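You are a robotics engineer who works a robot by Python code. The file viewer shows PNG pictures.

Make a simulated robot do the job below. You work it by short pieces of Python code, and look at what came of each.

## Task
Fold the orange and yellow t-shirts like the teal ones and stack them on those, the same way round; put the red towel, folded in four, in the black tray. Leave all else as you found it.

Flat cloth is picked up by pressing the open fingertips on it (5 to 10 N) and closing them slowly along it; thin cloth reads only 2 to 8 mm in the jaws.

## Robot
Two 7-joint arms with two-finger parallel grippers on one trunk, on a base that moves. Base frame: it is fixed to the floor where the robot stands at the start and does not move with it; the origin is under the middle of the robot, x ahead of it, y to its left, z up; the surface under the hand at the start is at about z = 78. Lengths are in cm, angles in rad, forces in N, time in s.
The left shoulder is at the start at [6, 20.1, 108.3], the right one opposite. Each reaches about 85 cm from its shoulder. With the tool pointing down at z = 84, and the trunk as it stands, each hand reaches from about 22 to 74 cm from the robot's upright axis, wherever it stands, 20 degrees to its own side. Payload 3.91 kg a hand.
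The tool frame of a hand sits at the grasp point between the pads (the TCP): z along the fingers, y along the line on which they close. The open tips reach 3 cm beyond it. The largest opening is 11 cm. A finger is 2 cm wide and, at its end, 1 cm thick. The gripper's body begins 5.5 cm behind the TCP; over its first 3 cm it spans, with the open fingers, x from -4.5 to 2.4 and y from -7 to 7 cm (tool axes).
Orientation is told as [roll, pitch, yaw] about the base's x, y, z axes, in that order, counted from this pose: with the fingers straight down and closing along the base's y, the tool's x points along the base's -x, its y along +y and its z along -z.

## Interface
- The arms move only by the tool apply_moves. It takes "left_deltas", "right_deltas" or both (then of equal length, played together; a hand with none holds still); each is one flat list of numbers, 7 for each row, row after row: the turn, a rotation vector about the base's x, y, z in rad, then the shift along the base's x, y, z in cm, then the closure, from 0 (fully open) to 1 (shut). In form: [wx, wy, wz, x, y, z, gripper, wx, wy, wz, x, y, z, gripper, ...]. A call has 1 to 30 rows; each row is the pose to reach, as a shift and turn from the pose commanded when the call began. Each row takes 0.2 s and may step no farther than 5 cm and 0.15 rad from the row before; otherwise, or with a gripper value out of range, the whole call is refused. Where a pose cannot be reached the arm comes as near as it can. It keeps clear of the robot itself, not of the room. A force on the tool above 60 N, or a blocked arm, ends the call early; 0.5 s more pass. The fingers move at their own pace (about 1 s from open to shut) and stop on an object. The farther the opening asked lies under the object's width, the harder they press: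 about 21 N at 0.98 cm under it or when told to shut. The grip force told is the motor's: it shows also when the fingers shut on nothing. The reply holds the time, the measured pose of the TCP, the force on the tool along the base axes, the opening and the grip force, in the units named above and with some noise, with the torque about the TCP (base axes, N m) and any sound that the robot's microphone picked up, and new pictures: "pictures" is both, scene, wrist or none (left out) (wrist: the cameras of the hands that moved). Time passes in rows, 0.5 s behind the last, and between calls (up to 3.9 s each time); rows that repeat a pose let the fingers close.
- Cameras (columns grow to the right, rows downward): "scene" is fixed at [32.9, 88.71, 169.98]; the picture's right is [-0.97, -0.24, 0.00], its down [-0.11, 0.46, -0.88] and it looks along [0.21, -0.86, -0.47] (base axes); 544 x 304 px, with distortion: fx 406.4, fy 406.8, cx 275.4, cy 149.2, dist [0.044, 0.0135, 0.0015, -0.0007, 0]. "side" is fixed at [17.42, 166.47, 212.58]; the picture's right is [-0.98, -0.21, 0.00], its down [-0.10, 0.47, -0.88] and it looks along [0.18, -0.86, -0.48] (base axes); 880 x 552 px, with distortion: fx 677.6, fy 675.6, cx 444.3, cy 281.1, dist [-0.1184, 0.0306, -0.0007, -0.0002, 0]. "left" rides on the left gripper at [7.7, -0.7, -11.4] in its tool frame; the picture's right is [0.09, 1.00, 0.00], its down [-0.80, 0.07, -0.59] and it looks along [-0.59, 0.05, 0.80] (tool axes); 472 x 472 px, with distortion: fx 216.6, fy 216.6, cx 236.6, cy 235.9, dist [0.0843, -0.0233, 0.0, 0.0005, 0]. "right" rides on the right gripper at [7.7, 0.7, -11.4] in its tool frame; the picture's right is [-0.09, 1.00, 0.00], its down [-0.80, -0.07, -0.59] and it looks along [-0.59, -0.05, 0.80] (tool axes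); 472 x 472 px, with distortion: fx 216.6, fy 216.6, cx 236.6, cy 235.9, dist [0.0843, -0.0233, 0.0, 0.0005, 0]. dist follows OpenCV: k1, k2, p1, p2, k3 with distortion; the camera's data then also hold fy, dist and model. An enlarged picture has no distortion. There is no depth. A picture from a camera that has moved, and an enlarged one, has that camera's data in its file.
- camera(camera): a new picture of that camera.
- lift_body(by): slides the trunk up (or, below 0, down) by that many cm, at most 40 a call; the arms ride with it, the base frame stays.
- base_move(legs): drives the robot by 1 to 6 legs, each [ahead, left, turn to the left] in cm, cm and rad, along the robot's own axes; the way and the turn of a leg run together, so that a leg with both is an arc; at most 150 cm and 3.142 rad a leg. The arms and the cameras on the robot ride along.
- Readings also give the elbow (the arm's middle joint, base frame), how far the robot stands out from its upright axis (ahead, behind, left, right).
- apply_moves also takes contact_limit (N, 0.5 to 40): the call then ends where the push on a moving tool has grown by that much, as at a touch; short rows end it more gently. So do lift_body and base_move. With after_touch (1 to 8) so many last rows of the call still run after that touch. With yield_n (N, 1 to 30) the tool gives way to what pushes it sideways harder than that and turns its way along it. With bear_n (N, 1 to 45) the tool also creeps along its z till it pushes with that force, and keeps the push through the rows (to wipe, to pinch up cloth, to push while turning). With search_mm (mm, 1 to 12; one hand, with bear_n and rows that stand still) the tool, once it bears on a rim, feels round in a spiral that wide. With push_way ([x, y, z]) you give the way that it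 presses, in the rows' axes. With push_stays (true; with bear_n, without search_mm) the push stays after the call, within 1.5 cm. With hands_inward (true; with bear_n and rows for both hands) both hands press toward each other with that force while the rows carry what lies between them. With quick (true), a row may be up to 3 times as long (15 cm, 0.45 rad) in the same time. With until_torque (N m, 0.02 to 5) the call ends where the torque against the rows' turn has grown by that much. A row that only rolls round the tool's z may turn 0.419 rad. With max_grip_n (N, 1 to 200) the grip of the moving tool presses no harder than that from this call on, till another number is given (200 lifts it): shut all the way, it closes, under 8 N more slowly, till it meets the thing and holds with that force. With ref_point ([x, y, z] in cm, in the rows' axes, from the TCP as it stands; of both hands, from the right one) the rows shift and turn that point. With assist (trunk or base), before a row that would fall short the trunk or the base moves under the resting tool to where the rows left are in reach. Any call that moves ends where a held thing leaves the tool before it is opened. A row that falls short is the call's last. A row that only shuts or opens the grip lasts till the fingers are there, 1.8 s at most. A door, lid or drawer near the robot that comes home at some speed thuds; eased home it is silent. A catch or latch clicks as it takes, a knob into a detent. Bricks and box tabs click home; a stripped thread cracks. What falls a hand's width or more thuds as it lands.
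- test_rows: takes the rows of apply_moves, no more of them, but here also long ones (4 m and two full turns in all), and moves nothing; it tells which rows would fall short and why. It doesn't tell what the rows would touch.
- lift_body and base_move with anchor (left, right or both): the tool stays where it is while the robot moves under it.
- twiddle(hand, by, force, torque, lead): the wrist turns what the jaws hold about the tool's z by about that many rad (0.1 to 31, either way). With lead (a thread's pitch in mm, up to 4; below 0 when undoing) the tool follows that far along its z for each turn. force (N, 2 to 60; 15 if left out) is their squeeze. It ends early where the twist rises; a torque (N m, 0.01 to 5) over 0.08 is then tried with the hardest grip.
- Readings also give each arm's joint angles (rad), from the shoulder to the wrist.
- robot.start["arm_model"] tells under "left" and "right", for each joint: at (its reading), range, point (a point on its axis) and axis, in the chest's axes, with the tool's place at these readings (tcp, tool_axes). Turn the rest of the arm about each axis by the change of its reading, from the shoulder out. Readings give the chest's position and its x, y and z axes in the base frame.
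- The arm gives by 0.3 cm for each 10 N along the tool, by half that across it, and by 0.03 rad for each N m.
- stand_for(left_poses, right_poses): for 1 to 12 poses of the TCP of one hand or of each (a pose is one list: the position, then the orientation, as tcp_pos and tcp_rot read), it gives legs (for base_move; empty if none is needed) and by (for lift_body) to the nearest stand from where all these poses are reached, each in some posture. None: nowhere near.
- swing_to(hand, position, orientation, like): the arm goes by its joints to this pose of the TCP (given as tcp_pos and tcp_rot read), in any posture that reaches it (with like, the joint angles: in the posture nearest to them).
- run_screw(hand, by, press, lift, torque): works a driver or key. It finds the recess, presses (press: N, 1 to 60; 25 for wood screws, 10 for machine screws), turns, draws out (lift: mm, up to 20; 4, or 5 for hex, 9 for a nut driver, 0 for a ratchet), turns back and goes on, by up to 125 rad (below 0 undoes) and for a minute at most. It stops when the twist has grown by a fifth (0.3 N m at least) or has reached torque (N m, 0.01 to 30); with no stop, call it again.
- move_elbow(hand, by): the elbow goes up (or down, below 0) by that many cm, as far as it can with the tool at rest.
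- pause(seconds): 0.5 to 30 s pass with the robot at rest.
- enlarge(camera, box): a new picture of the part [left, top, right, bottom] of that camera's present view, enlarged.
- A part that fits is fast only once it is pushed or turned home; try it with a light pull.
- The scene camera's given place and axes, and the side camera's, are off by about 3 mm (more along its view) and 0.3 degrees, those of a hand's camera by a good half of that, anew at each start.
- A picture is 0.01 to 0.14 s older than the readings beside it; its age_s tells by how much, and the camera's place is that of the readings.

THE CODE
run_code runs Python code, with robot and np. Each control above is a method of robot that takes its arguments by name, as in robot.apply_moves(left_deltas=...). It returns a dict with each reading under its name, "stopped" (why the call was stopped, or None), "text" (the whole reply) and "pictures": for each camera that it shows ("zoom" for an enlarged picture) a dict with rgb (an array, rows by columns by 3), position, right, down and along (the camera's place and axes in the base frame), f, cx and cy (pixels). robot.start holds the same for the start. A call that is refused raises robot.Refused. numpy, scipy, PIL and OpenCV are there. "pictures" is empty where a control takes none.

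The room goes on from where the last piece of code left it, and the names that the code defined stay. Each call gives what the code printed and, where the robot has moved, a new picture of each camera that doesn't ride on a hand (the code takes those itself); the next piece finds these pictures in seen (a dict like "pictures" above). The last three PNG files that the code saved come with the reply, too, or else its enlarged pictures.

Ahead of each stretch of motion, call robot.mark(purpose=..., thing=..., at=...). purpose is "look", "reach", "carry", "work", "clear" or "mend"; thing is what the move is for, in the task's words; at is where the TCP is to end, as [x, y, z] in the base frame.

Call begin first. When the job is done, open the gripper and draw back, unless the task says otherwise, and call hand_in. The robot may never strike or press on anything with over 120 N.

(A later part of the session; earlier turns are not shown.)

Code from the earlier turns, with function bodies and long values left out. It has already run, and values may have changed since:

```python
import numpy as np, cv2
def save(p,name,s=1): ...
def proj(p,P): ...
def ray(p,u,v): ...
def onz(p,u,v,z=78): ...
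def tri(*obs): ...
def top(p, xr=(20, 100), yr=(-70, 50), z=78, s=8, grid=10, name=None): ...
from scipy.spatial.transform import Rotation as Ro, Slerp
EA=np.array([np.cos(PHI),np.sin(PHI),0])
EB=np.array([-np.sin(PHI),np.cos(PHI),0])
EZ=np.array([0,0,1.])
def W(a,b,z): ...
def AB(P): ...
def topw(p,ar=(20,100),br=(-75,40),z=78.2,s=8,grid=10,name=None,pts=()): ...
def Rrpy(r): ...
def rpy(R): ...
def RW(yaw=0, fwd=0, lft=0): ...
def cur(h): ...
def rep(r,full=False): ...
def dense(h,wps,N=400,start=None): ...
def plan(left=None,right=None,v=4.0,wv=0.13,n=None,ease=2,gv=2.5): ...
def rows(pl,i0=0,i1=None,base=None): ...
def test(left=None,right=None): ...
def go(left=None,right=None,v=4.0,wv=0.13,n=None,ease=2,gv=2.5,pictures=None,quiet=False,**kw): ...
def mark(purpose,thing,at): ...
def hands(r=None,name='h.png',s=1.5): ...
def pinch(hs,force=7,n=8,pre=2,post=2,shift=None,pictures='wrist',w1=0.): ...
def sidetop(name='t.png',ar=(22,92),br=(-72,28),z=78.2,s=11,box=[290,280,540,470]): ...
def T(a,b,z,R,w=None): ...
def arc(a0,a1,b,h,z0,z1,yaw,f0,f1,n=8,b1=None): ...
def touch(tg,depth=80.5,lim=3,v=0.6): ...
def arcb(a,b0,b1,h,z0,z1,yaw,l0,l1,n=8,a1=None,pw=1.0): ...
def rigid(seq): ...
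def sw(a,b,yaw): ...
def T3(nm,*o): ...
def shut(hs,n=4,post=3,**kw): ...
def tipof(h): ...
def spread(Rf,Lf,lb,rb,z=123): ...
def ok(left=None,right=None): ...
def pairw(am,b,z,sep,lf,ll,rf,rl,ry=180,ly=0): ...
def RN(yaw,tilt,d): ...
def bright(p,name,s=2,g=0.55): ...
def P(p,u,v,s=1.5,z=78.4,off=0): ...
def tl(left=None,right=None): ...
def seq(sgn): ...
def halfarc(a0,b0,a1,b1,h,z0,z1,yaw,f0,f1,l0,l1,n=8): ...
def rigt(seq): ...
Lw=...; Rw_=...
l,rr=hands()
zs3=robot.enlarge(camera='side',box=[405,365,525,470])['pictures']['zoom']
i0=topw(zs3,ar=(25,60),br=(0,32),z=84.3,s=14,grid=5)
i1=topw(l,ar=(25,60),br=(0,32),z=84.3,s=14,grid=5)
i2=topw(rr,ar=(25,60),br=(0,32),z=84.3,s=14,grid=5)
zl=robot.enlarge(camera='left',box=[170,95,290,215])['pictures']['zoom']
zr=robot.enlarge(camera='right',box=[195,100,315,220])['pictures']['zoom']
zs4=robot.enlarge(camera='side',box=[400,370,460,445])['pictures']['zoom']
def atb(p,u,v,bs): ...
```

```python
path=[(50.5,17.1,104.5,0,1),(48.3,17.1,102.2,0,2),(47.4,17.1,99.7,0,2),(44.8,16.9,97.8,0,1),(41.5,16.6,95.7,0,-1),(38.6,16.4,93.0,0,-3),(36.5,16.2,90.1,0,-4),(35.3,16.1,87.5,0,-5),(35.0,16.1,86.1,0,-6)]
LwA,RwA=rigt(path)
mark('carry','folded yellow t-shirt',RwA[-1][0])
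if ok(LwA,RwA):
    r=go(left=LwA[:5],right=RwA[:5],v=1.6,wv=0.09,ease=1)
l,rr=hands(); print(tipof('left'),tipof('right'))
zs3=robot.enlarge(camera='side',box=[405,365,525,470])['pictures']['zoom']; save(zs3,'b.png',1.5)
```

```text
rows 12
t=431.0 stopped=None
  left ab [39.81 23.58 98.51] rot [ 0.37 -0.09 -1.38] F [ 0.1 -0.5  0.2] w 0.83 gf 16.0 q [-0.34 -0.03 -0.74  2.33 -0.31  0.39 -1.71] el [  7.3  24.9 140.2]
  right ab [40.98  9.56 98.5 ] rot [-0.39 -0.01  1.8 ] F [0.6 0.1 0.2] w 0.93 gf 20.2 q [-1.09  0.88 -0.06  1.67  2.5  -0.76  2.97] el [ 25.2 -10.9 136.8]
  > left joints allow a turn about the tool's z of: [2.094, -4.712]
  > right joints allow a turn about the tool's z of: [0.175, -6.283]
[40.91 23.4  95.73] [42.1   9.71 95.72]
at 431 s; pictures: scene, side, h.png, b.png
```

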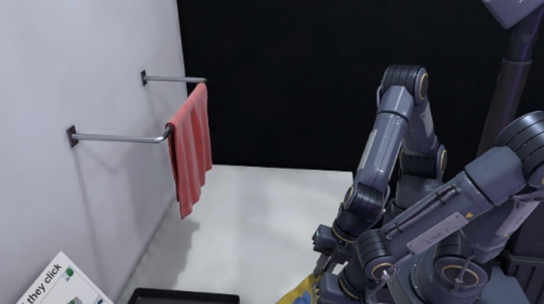

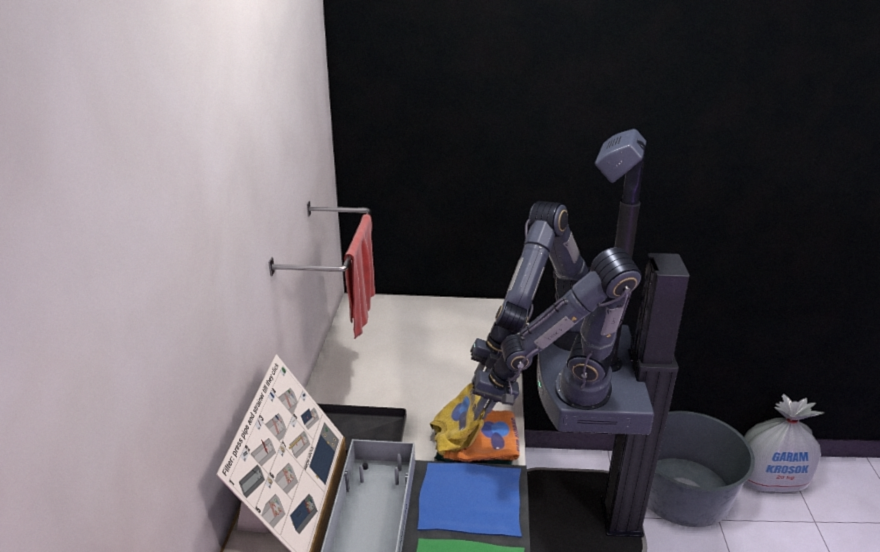

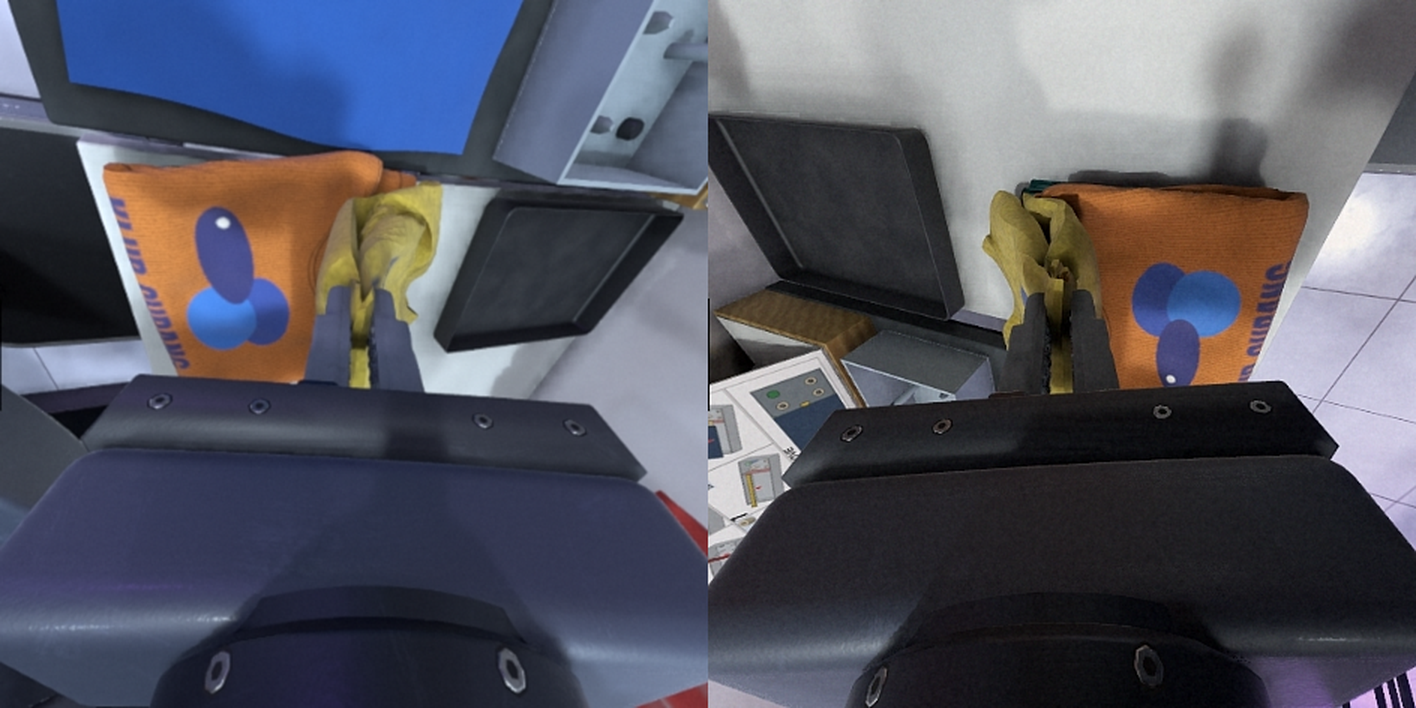

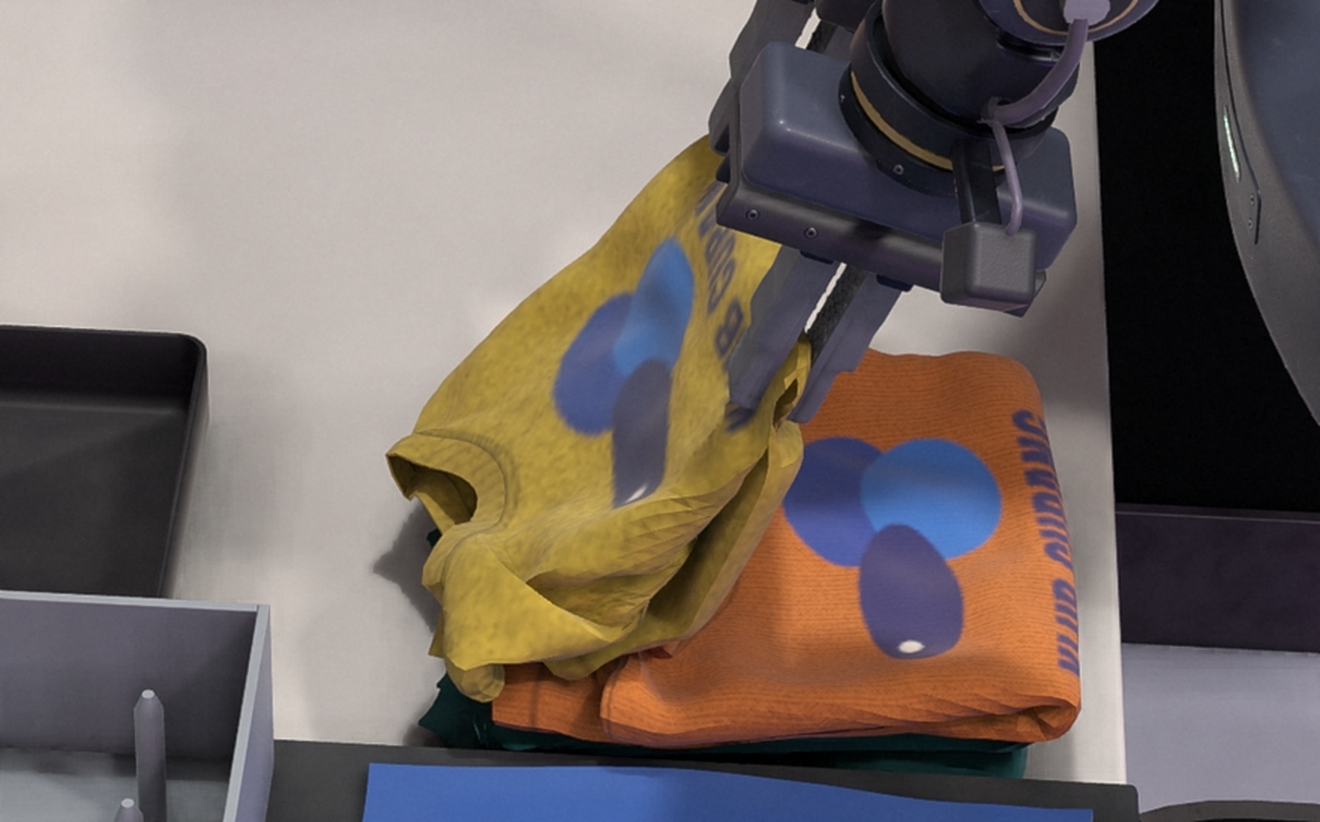

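```python
if ok(LwA[5:],RwA[5:]):
    r=go(left=LwA[5:],right=RwA[5:],v=1.5,wv=0.09,ease=1)
l,rr=hands(); print(tipof('left'),tipof('right'))
zs3=robot.enlarge(camera='side',box=[415,375,535,480])['pictures']['zoom']; save(zs3,'b.png',1.5)
```

```text
rows 9
t=433.4 stopped=None
  left ab [33.57 23.06 88.91] rot [ 0.29 -0.08 -1.37] F [-0.1 -0.2  0.7] w 0.83 gf 15.8 q [ 0.44  0.23 -0.2   2.52  0.28 -0.01 -2.46] el [ 14.8  28.4 138.4]
  right ab [34.68  9.1  88.94] rot [-0.3  -0.02  1.79] F [0.7 0.1 0.2] w 0.93 gf 20.2 q [-1.29  1.05 -0.22  1.8   2.69 -0.49  3.01] el [ 20.6  -5.1 134. ]
  > left joints allow a turn about the tool's z of: [3.665, -6.283]
  > right joints allow a turn about the tool's z of: [0.0, -6.283]
[34.45 22.89 86.05] [35.57  9.22 86.08]
at 434 s; pictures: scene, side, h.png, b.png
```

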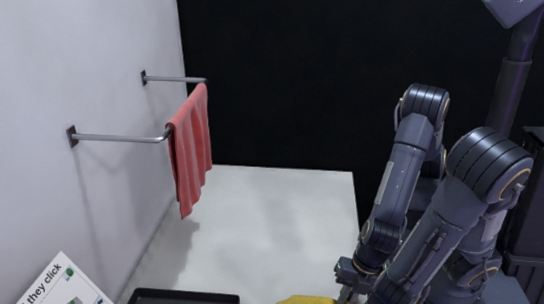

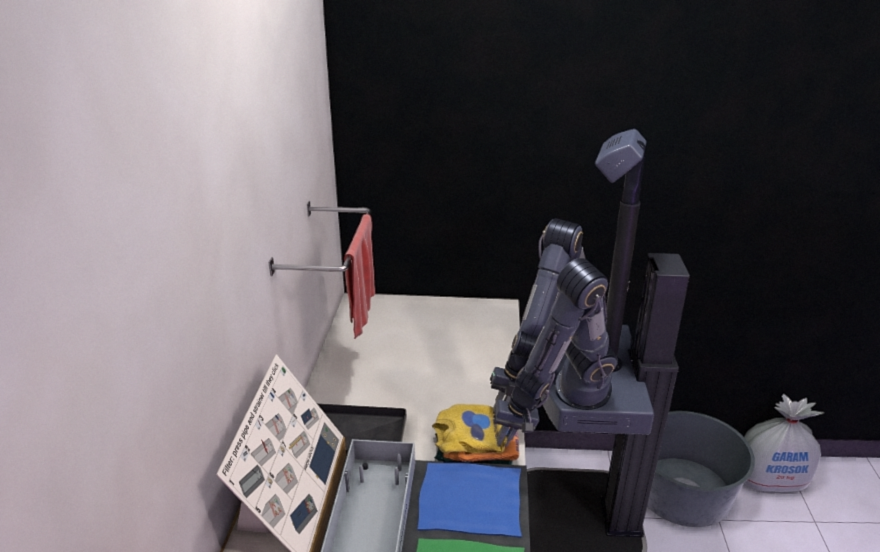

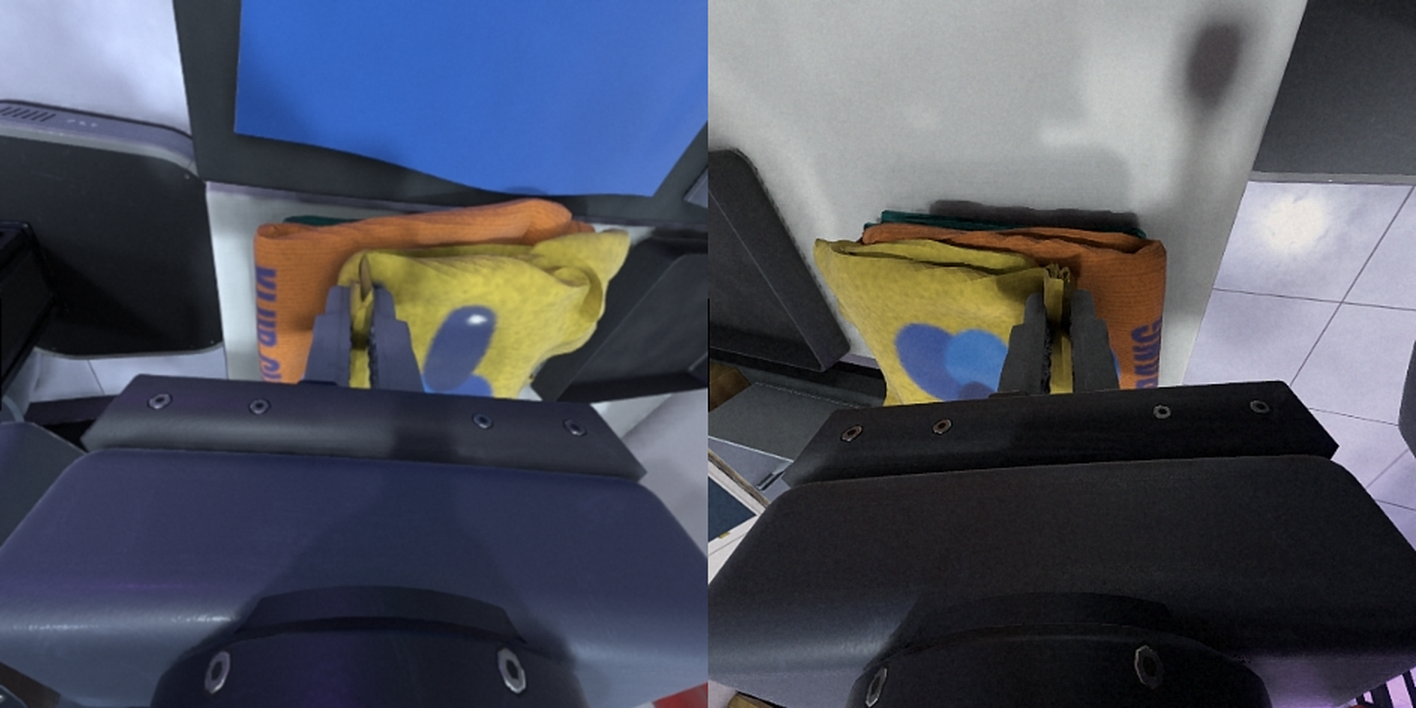

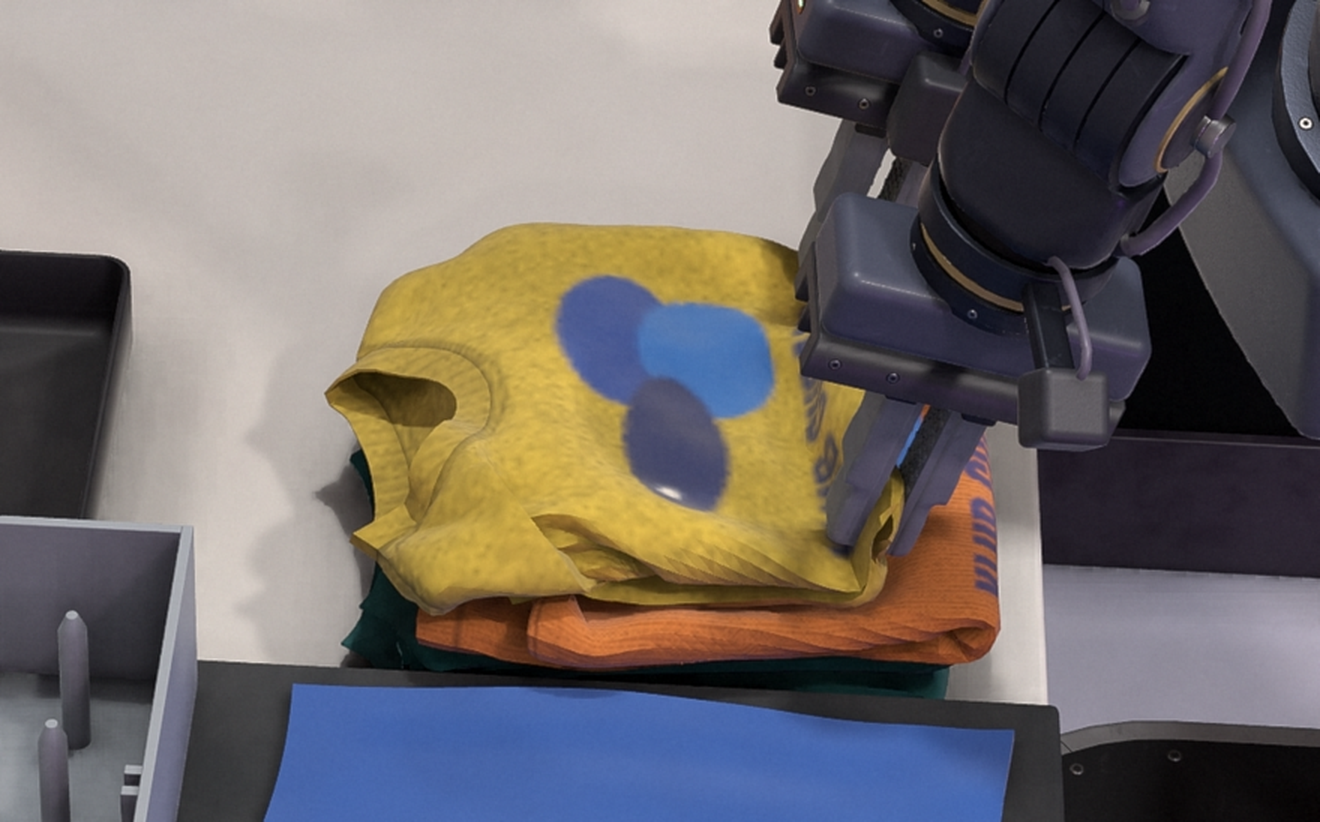

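```python
Lw,Rw_=rigt([(35.0,16.1,86.2,0,-4),(33.3,15.9,86.6,0,-10),(31.7,15.8,87.5,0,-15),(32.2,15.8,92,0,-15),(36.5,15,98,3,-13)])
ws=[2.4,2.6,2.6,3.2,4.0]
Lw=[(p,R,w) for (p,R,_),w in zip(Lw,ws)]; Rw_=[(p,R,w) for (p,R,_),w in zip(Rw_,ws)]
mark('clear','folded yellow t-shirt',Rw_[-1][0])
if ok(Lw,Rw_):
    r=go(left=Lw,right=Rw_,v=2.0,wv=0.07,gv=0.8,ease=2)
l,rr=hands(); print(tipof('left'),tipof('right'))
zs3=robot.enlarge(camera='side',box=[415,375,535,480])['pictures']['zoom']; save(zs3,'b.png',1.5)
zl=robot.enlarge(camera='left',box=[175,70,385,250])['pictures']['zoom']; zr=robot.enlarge(camera='right',box=[110,110,310,280])['pictures']['zoom']
i1=topw(zl,ar=(25,60),br=(0,32),z=85.5,s=18,grid=5); i2=topw(zr,ar=(25,60),br=(0,32),z=85.5,s=18,grid=5)
save(np.hstack([i1,i2]),'t.png')
```

```text
rows 14
t=437.4 stopped=None
  left ab [ 35.39  22.08 101.09] rot [ 0.07 -0.07 -1.31] F [-0.2  0.1 -0.1] w 3.87 gf 0.0 q [-1.5   0.28 -1.95  2.25  0.04  0.8  -1.92] el [ 10.1  15.8 142.3]
  right ab [ 37.22   8.17 100.99] rot [-0.07 -0.03  1.84] F [ 1.   0.2 -0.5] w 3.97 gf 0.1 q [-0.93  0.81  0.1   1.61  2.78 -0.99  2.68] el [ 28.3 -14.3 137.1]
  > left joints allow a turn about the tool's z of: [1.396, -2.443]
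  > right joints allow a turn about the tool's z of: [0.349, -6.283]
[35.62 21.89 98.1 ] [37.42  8.28 98.  ]
at 437 s; pictures: scene, side, h.png, b.png, t.png
```

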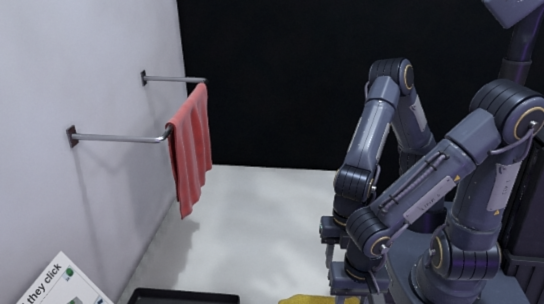

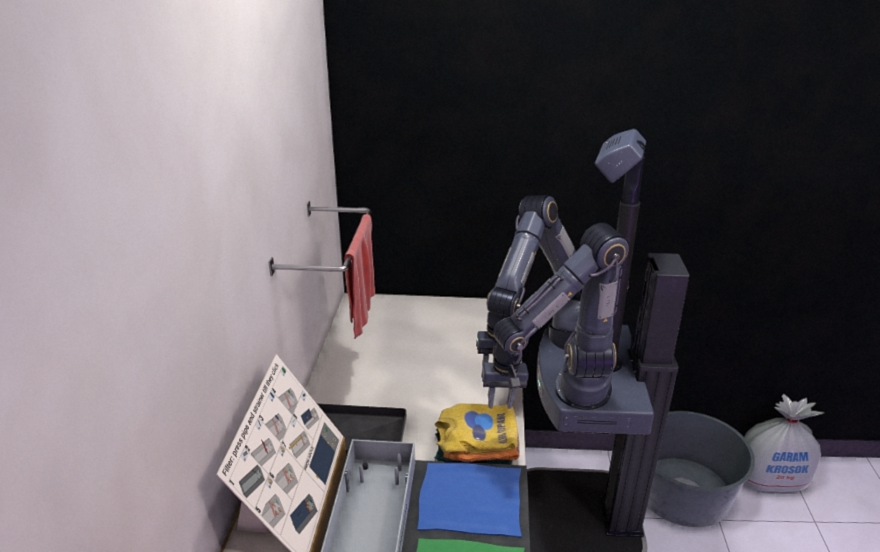

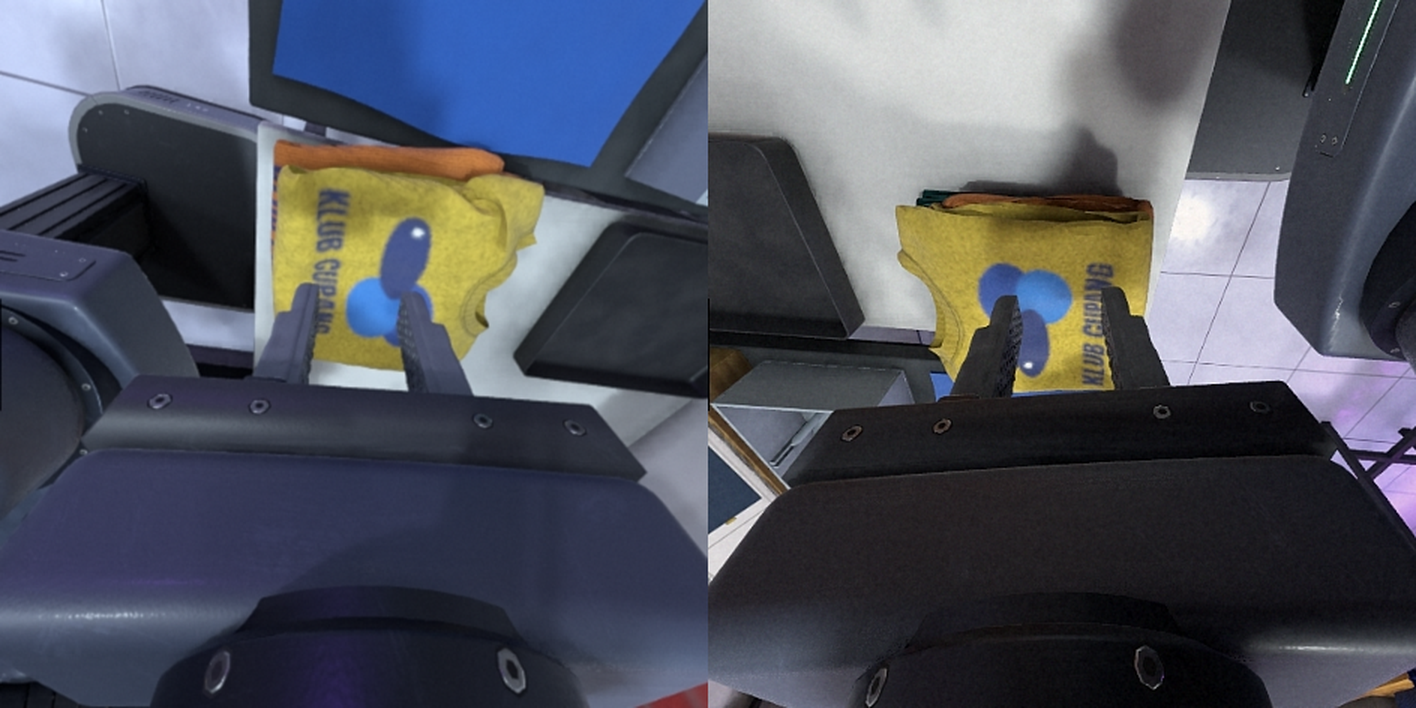

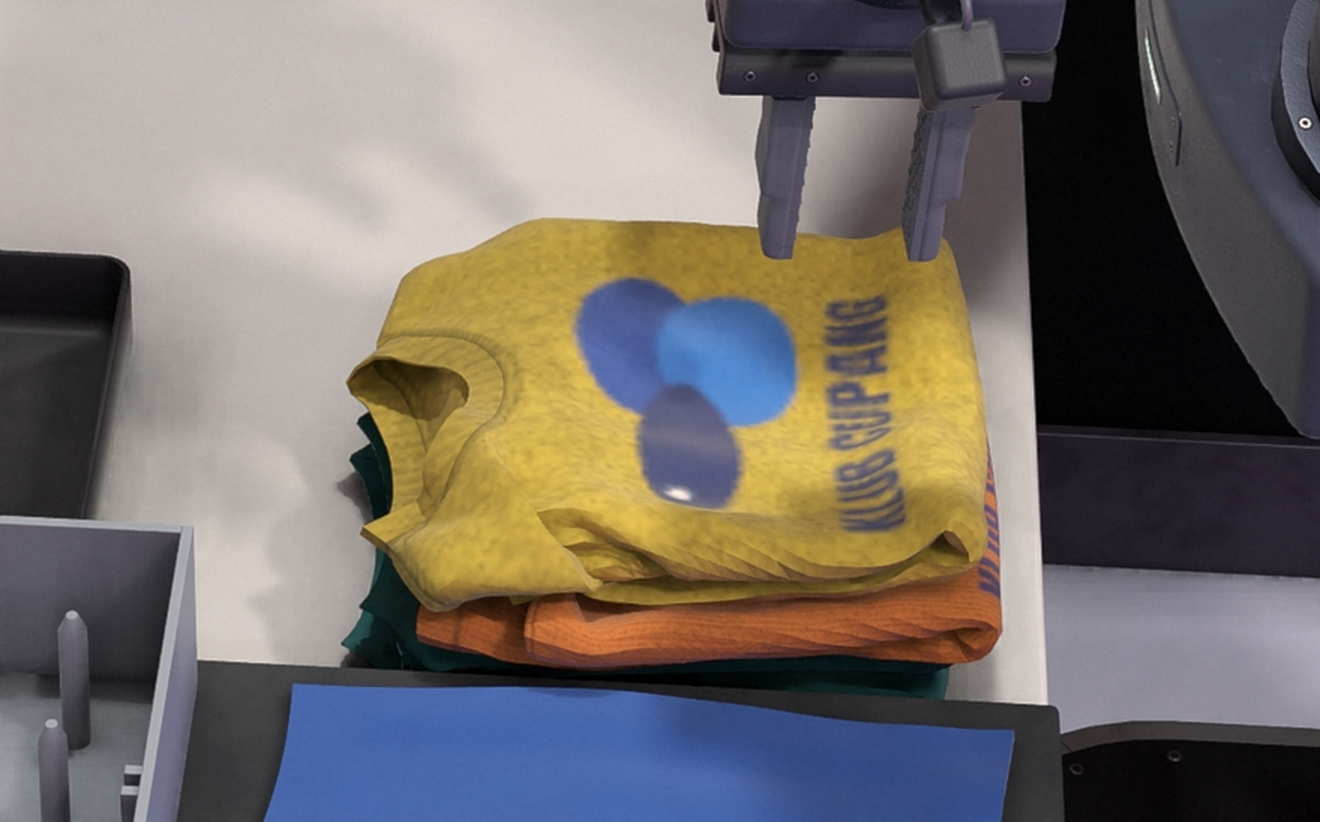

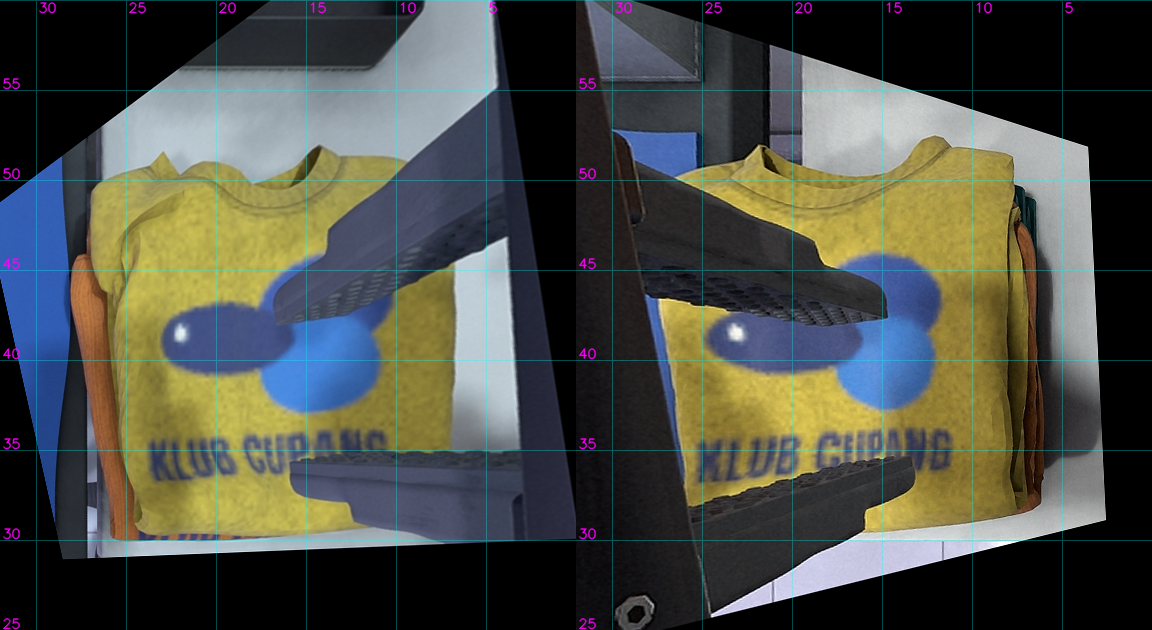

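```python
zc=robot.enlarge(camera='scene',box=[130,70,250,230])['pictures']['zoom']; save(zc,'a.png',2.4)
zs=robot.enlarge(camera='side',box=[320,200,400,345])['pictures']['zoom']; save(zs,'b.png',1.5)
print(zc['rgb'].shape,zs['rgb'].shape)
for nm,q in dict(L=(78.3,0.65,103),R=(77,-26.8,102),rail=(78.2,0,129.5)).items(): print(nm,proj(zc,W(*q))*2.4,proj(zs,W(*q))*1.5)
def RP(side,pitch,inw=0):
    # fingers pitched from down (0) through ahead (90) to up; jaws close in the a-z plane; camera outward
    R=RW(-90 if side=='left' else 90,pitch,0)
    return Ro.from_rotvec(EZ*np.radians(-inw if side=='left' else inw)).as_matrix()@R
Lw=[T(45,14,100,RP('left',35)),T(56,6,100,RP('left',80)),T(66,0,98,RP('left',115)),T(71,-1,99.5,RP('left',130)),T(78.5,-1.2,106,RP('left',130)),T(68,-2,118,RP('left',115)),T(58,-3,135,RP('left',90)),T(52,-4,150,RP('left',70)),T(62,-4,128,RP('left',45)),T(37,-4,104,RP('left',15)),T(48,-4,97,RP('left',0)),T(59,-4,80,RP('left',-15))]
Rw_=[T(45,-3,100,RP('right',35)),T(56,-16,100,RP('right',80)),T(66,-24,98,RP('right',115)),T(70,-25,98.5,RP('right',130)),T(77.5,-25,105,RP('right',130)),T(68,-26,118,RP('right',115)),T(58,-28,135,RP('right',90)),T(52,-30,150,RP('right',70)),T(62,-30,128,RP('right',45)),T(37,-30,104,RP('right',15)),T(48,-30,97,RP('right',0)),T(59,-30,80,RP('right',-15))]
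tl(Lw,Rw_)
```

```text
(307, 544, 3) (548, 880, 3)
L [611.65 688.01] [630.58 786.89]
R [751.95 457.93] [744.87 539.78]
rail [560.7  262.59] [600.28 322.66]
left hand would fall short: row 3, 7 (row 3: the arm would meet the other arm; short by 8.7 cm and 0.419 rad; no clear posture reaches the last pose from here; it does with the base 10.0 cm ahead and 0.0 to the left; it does with the tool turned by [-0.157, -0.209, 0.052] rad about the base axes; with assist the robot looks for a place from which the rows are in reach)
right hand would fall short: row 2, 3, 4, 5, 6, 7, 8, 9, 10, 11 (row 2: the arm would meet the robot's body; short by 13.9 cm and 0.663 rad; another posture of the arm reaches the last pose; with assist the robot looks for a place from which the rows are in reach)
at 437 s; pictures: scene, side, a.png, b.png
```

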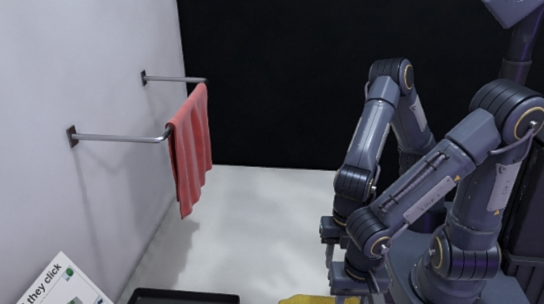

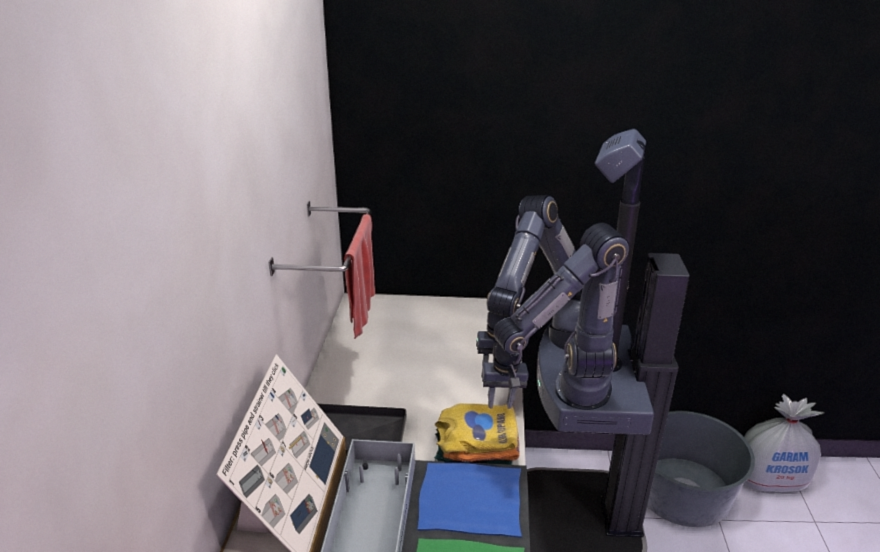

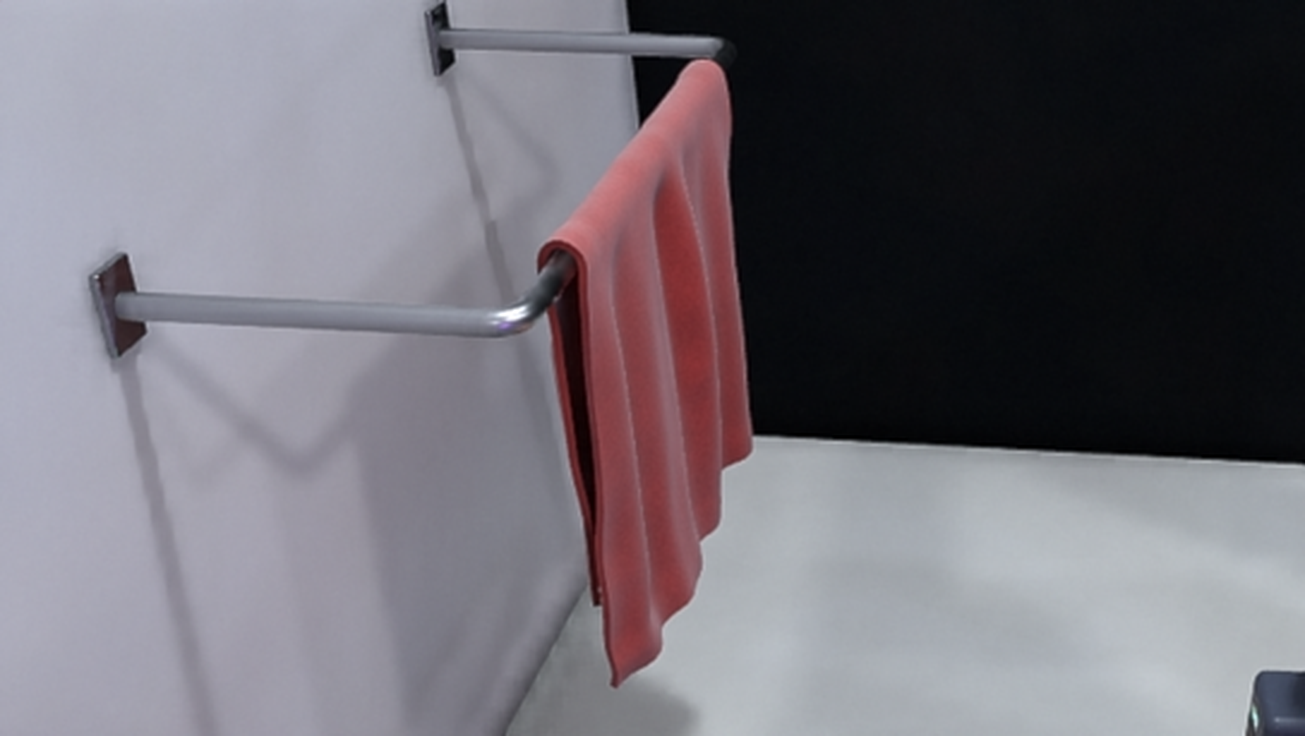

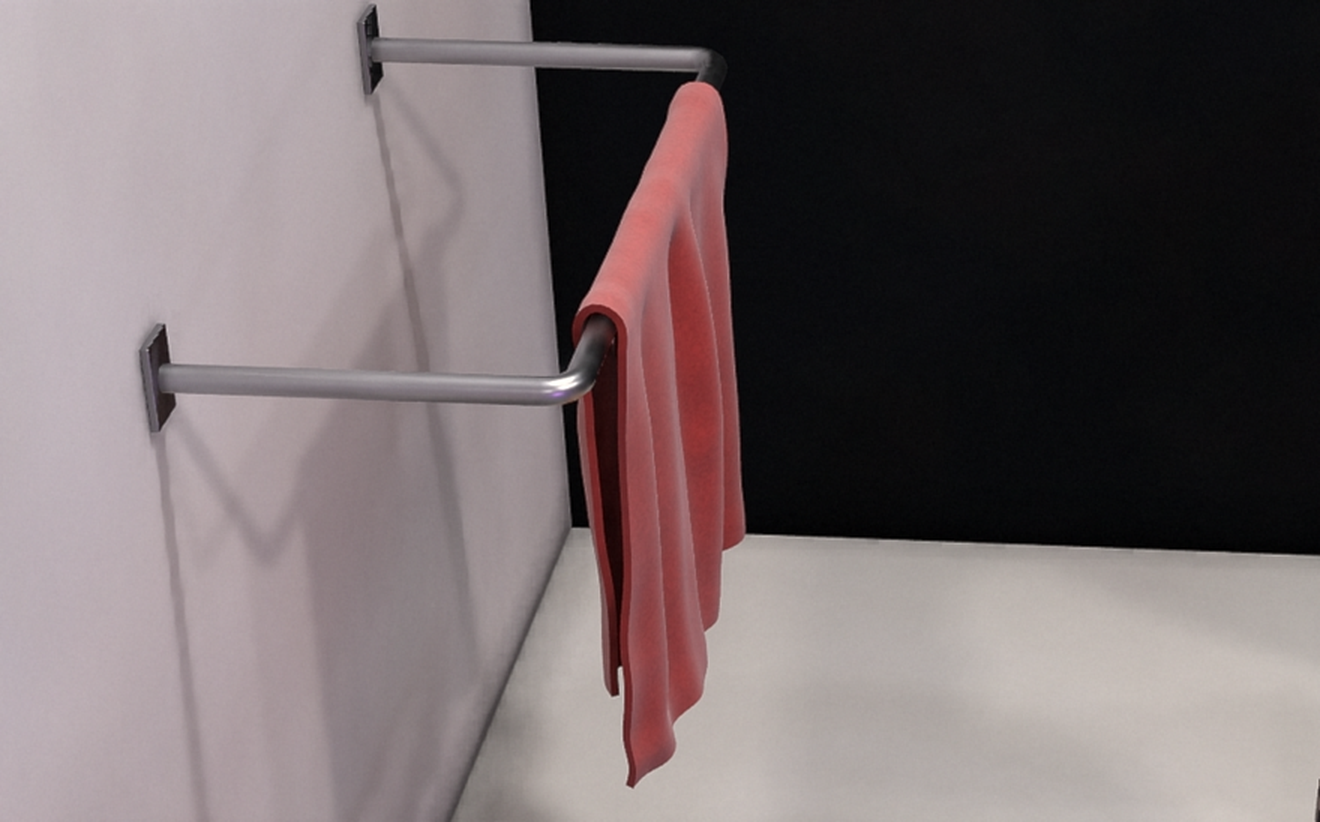

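```python
def RP(pitch,yaw=-90,lft=0): 
    return Ro.from_rotvec(EA*np.radians(lft)).as_matrix()@Ro.from_rotvec(-EB*np.radians(pitch)).as_matrix()@RW(yaw)
def towelseq():
    Lw=[T(40,20,99,RP(15)),T(45,16,100,RP(30)),T(50,11,100,RP(50)),T(57,6,100,RP(80)),T(66,1,98.5,RP(115)),T(71,-1,99.5,RP(130)),T(78.5,-1.2,106,RP(130)),T(68,-2,118,RP(115)),T(58,-3,135,RP(90)),T(52,-4,150,RP(70)),T(62,-4,128,RP(45)),T(37,-4,104,RP(15)),T(48,-4,97,RP(0)),T(59,-4,80,RP(-15))]
    Rw_=[T(42,-1,99,RP(8,-205)),T(47,-10,100,RP(20,-148)),T(52,-18,100,RP(45,-100)),T(58,-23,100,RP(80)),T(66,-25,98,RP(115)),T(70,-25,98.5,RP(130)),T(77.5,-25,105,RP(130)),T(68,-26,118,RP(115)),T(58,-28,135,RP(90)),T(52,-30,150,RP(70)),T(62,-30,128,RP(45)),T(37,-30,104,RP(15)),T(48,-30,97,RP(0)),T(59,-30,80,RP(-15))]
    return Lw,Rw_
Lw,Rw_=towelseq(); tl(Lw,Rw_)
```

```text
left hand would fall short: row 10, 11, 12, 13, 14 (row 10: joint 7 at its end (1 is at the shoulder); short by 14.7 cm and 0.297 rad; no clear posture reaches the last pose from here; it does with the base 10.0 cm ahead and 0.0 to the left; it does with the tool turned by [-0.157, -0.209, 0.052] rad about the base axes; with assist the robot looks for a place from which the rows are in reach)
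at 437 s; pictures: scene, side
```

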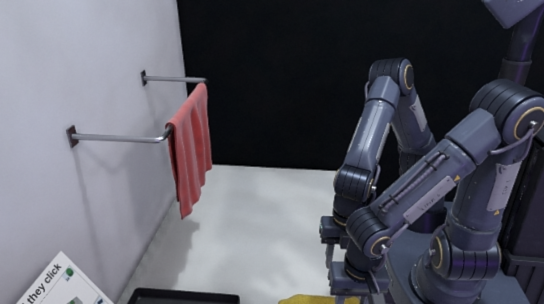

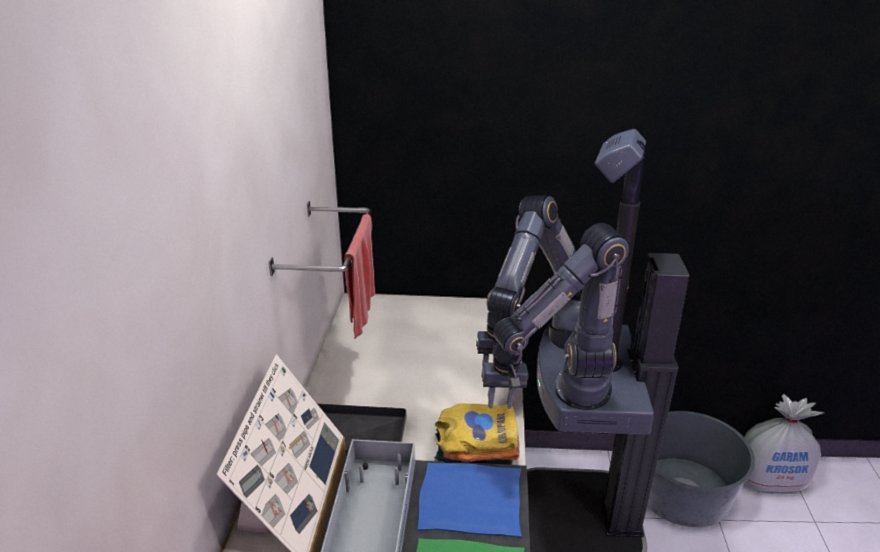

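```python
def RQ(pitch,az=0,yaw=-90):
    return Ro.from_rotvec(EZ*np.radians(az)).as_matrix()@RP(pitch,yaw)
def tq(left=None,right=None):
    kw={}
    for h,wp in (('left',left),('right',right)):
        if not wp: continue
        p0,R0,w=cur(h); rws=[]
        for p,R,_ in wp: rws+=[*Ro.from_matrix(R@R0.T).as_rotvec(),*(p-p0),0.5]
        kw[h+'_deltas']=[float(x) for x in rws]
    t=robot.test_rows(**kw)['text']; return ' | '.join(x.split(';')[0] for x in t.split('\n'))
Lw0,Rw0=towelseq()
for name,mid in dict(
    A=[(68,-2,118,130,0),(58,-3,135,130,0),(54,-4,148,120,0),(62,-4,130,60,0)],
    B=[(68,-2,118,100,0),(60,-3,132,70,0),(54,-4,146,55,0),(62,-4,128,45,0)],
    C=[(68,-2,118,115,-20),(58,-3,135,90,-25),(52,-4,150,70,-25),(62,-4,128,45,-10)],
    D=[(68,-2,118,115,15),(58,-3,135,90,15),(52,-4,150,70,15),(62,-4,128,45,5)],
    E=[(68,-2,118,125,0),(58,-3,135,115,0),(54,-4,146,100,0),(62,-4,128,75,0)],
    F=[(68,-2,114,90,0),(60,-3,126,60,0),(54,-4,142,50,0),(62,-4,128,45,0)]).items():
    L=Lw0[:7]+[T(a,b,z,RQ(p,az)) for a,b,z,p,az in mid]+Lw0[11:]
    R=Rw0[:7]+[T(a,b-26,z,RQ(p,0)) for a,b,z,p,az in mid]+Rw0[11:]
    print(name,tq(L,R))
```

```text
A left hand would fall short: row 11, 12, 13, 14 (row 11: joint 7 at its end (1 is at the shoulder)
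B left hand would fall short: row 9, 10, 11, 12, 13, 14 (row 9: joint 7 at its end (1 is at the shoulder)
C left hand would fall short: row 12, 13 (row 12: the arm would meet the robot's body
D left hand would fall short: row 10, 11, 12, 13, 14 (row 10: joint 7 at its end (1 is at the shoulder)
E left hand would fall short: row 11, 12, 13, 14 (row 11: joint 7 at its end (1 is at the shoulder)
F every row is in reach
at 437 s; pictures: scene, side
```

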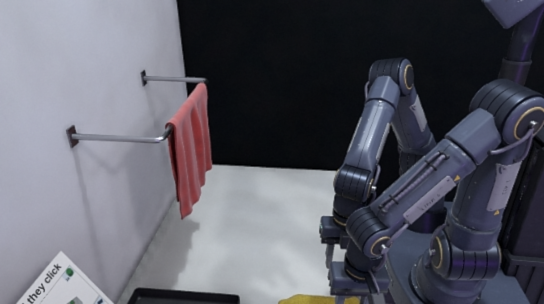

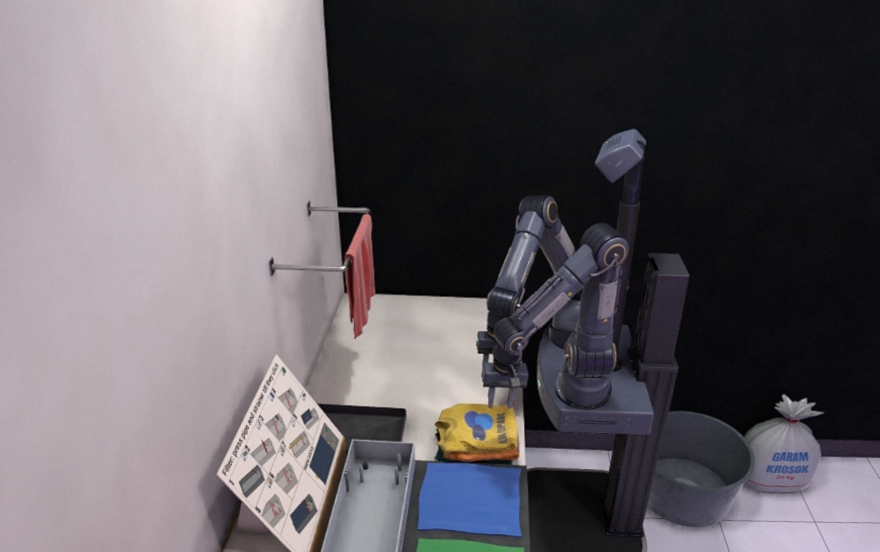

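```python
Lw=[T(40,20,99.5,RQ(15),4.5),T(46,14,101,RQ(32),5),T(53,7,103,RQ(58,3),5.5),T(61,2,104,RQ(88,8),6),T(67,0,103.5,RQ(108,12),6.5),T(71,-0.8,102.3,RQ(122,12),6.5)]
Rw_=[T(42,-1,99.5,RP(8,-205),4.5),T(47,-10,101,RP(20,-148),5),T(53,-18,103,RP(48,-102),5.5),T(60,-23,103.5,RP(85),6),T(66,-25,102.8,RP(108),6.5),T(70,-25.3,101.5,RP(122),6.5)]
restL=[T(76,-1,103.8,RQ(135,12)),T(78.6,-0.8,106,RQ(135,12)),T(68,-2,114,RQ(90)),T(60,-3,126,RQ(60)),T(54,-4,142,RQ(50)),T(62,-4,128,RQ(45)),T(37,-4,104,RP(15)),T(48,-4,97,RP(0)),T(59,-4,80,RP(-15))]
restR=[T(75,-25.3,103,RQ(135)),T(77.5,-25.3,105,RQ(135)),T(68,-28,114,RQ(90)),T(60,-29,126,RQ(60)),T(54,-30,142,RQ(50)),T(62,-30,128,RQ(45)),T(37,-30,104,RP(15)),T(48,-30,97,RP(0)),T(59,-30,80,RP(-15))]
print(tq(Lw+restL,Rw_+restR)); print(ok(Lw,Rw_))
```

```text
every row is in reach
True
at 437 s; pictures: scene, side
```

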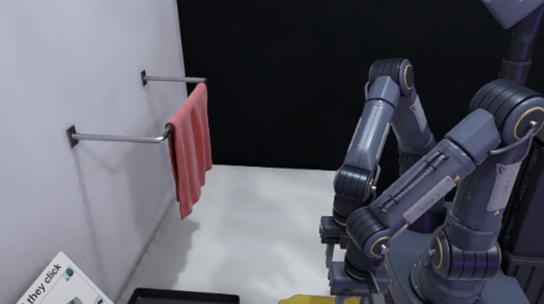

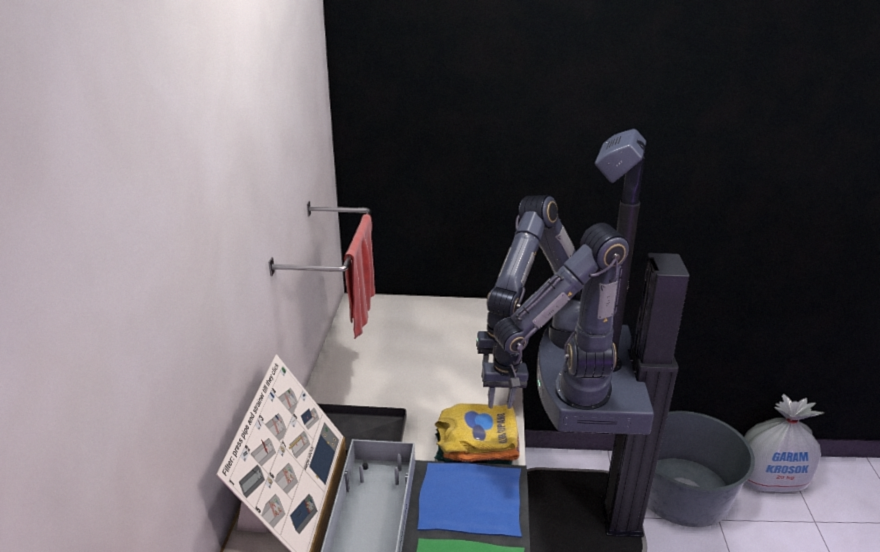

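```python
mark('reach','red towel',Lw[4][0])
r=go(left=Lw[:5],right=Rw_[:5],v=4.0,wv=0.14,pictures='wrist')
l,rr=hands(r); print(tipof('left'),tipof('right'), AB(np.array(r['left_elbow'])),AB(np.array(r['right_elbow'])))
```

```text
rows 31
t=445.5 stopped=None
  left ab [ 64.14  -0.6  102.63] rot [ 1.88  0.   -1.23] F [-0.9 -0.9  0.1] w 6.46 gf 0.1 q [-1.04  1.48 -0.87  1.85  0.97 -1.26 -1.36] el [ 30.3 -10.5 121.3]
  right ab [ 63.17 -24.98 101.79] rot [ 1.88 -0.   -1.44] F [-1.  -0.4  1.8] w 6.46 gf 0.1 q [ 0.1   1.02  0.08  2.02 -0.18 -1.75  1.15] el [ 44.8 -31.6 124.2]
  > left joints allow a turn about the tool's z of: [1.745, -6.283]
  > right joints allow a turn about the tool's z of: [3.142, -1.745]
[ 66.94  -0.   103.54] [ 66.03 -24.98 102.69] [ 28.61 -14.48 121.3 ] [ 40.14 -37.34 124.2 ]
at 446 s; pictures: scene, side, h.png
```

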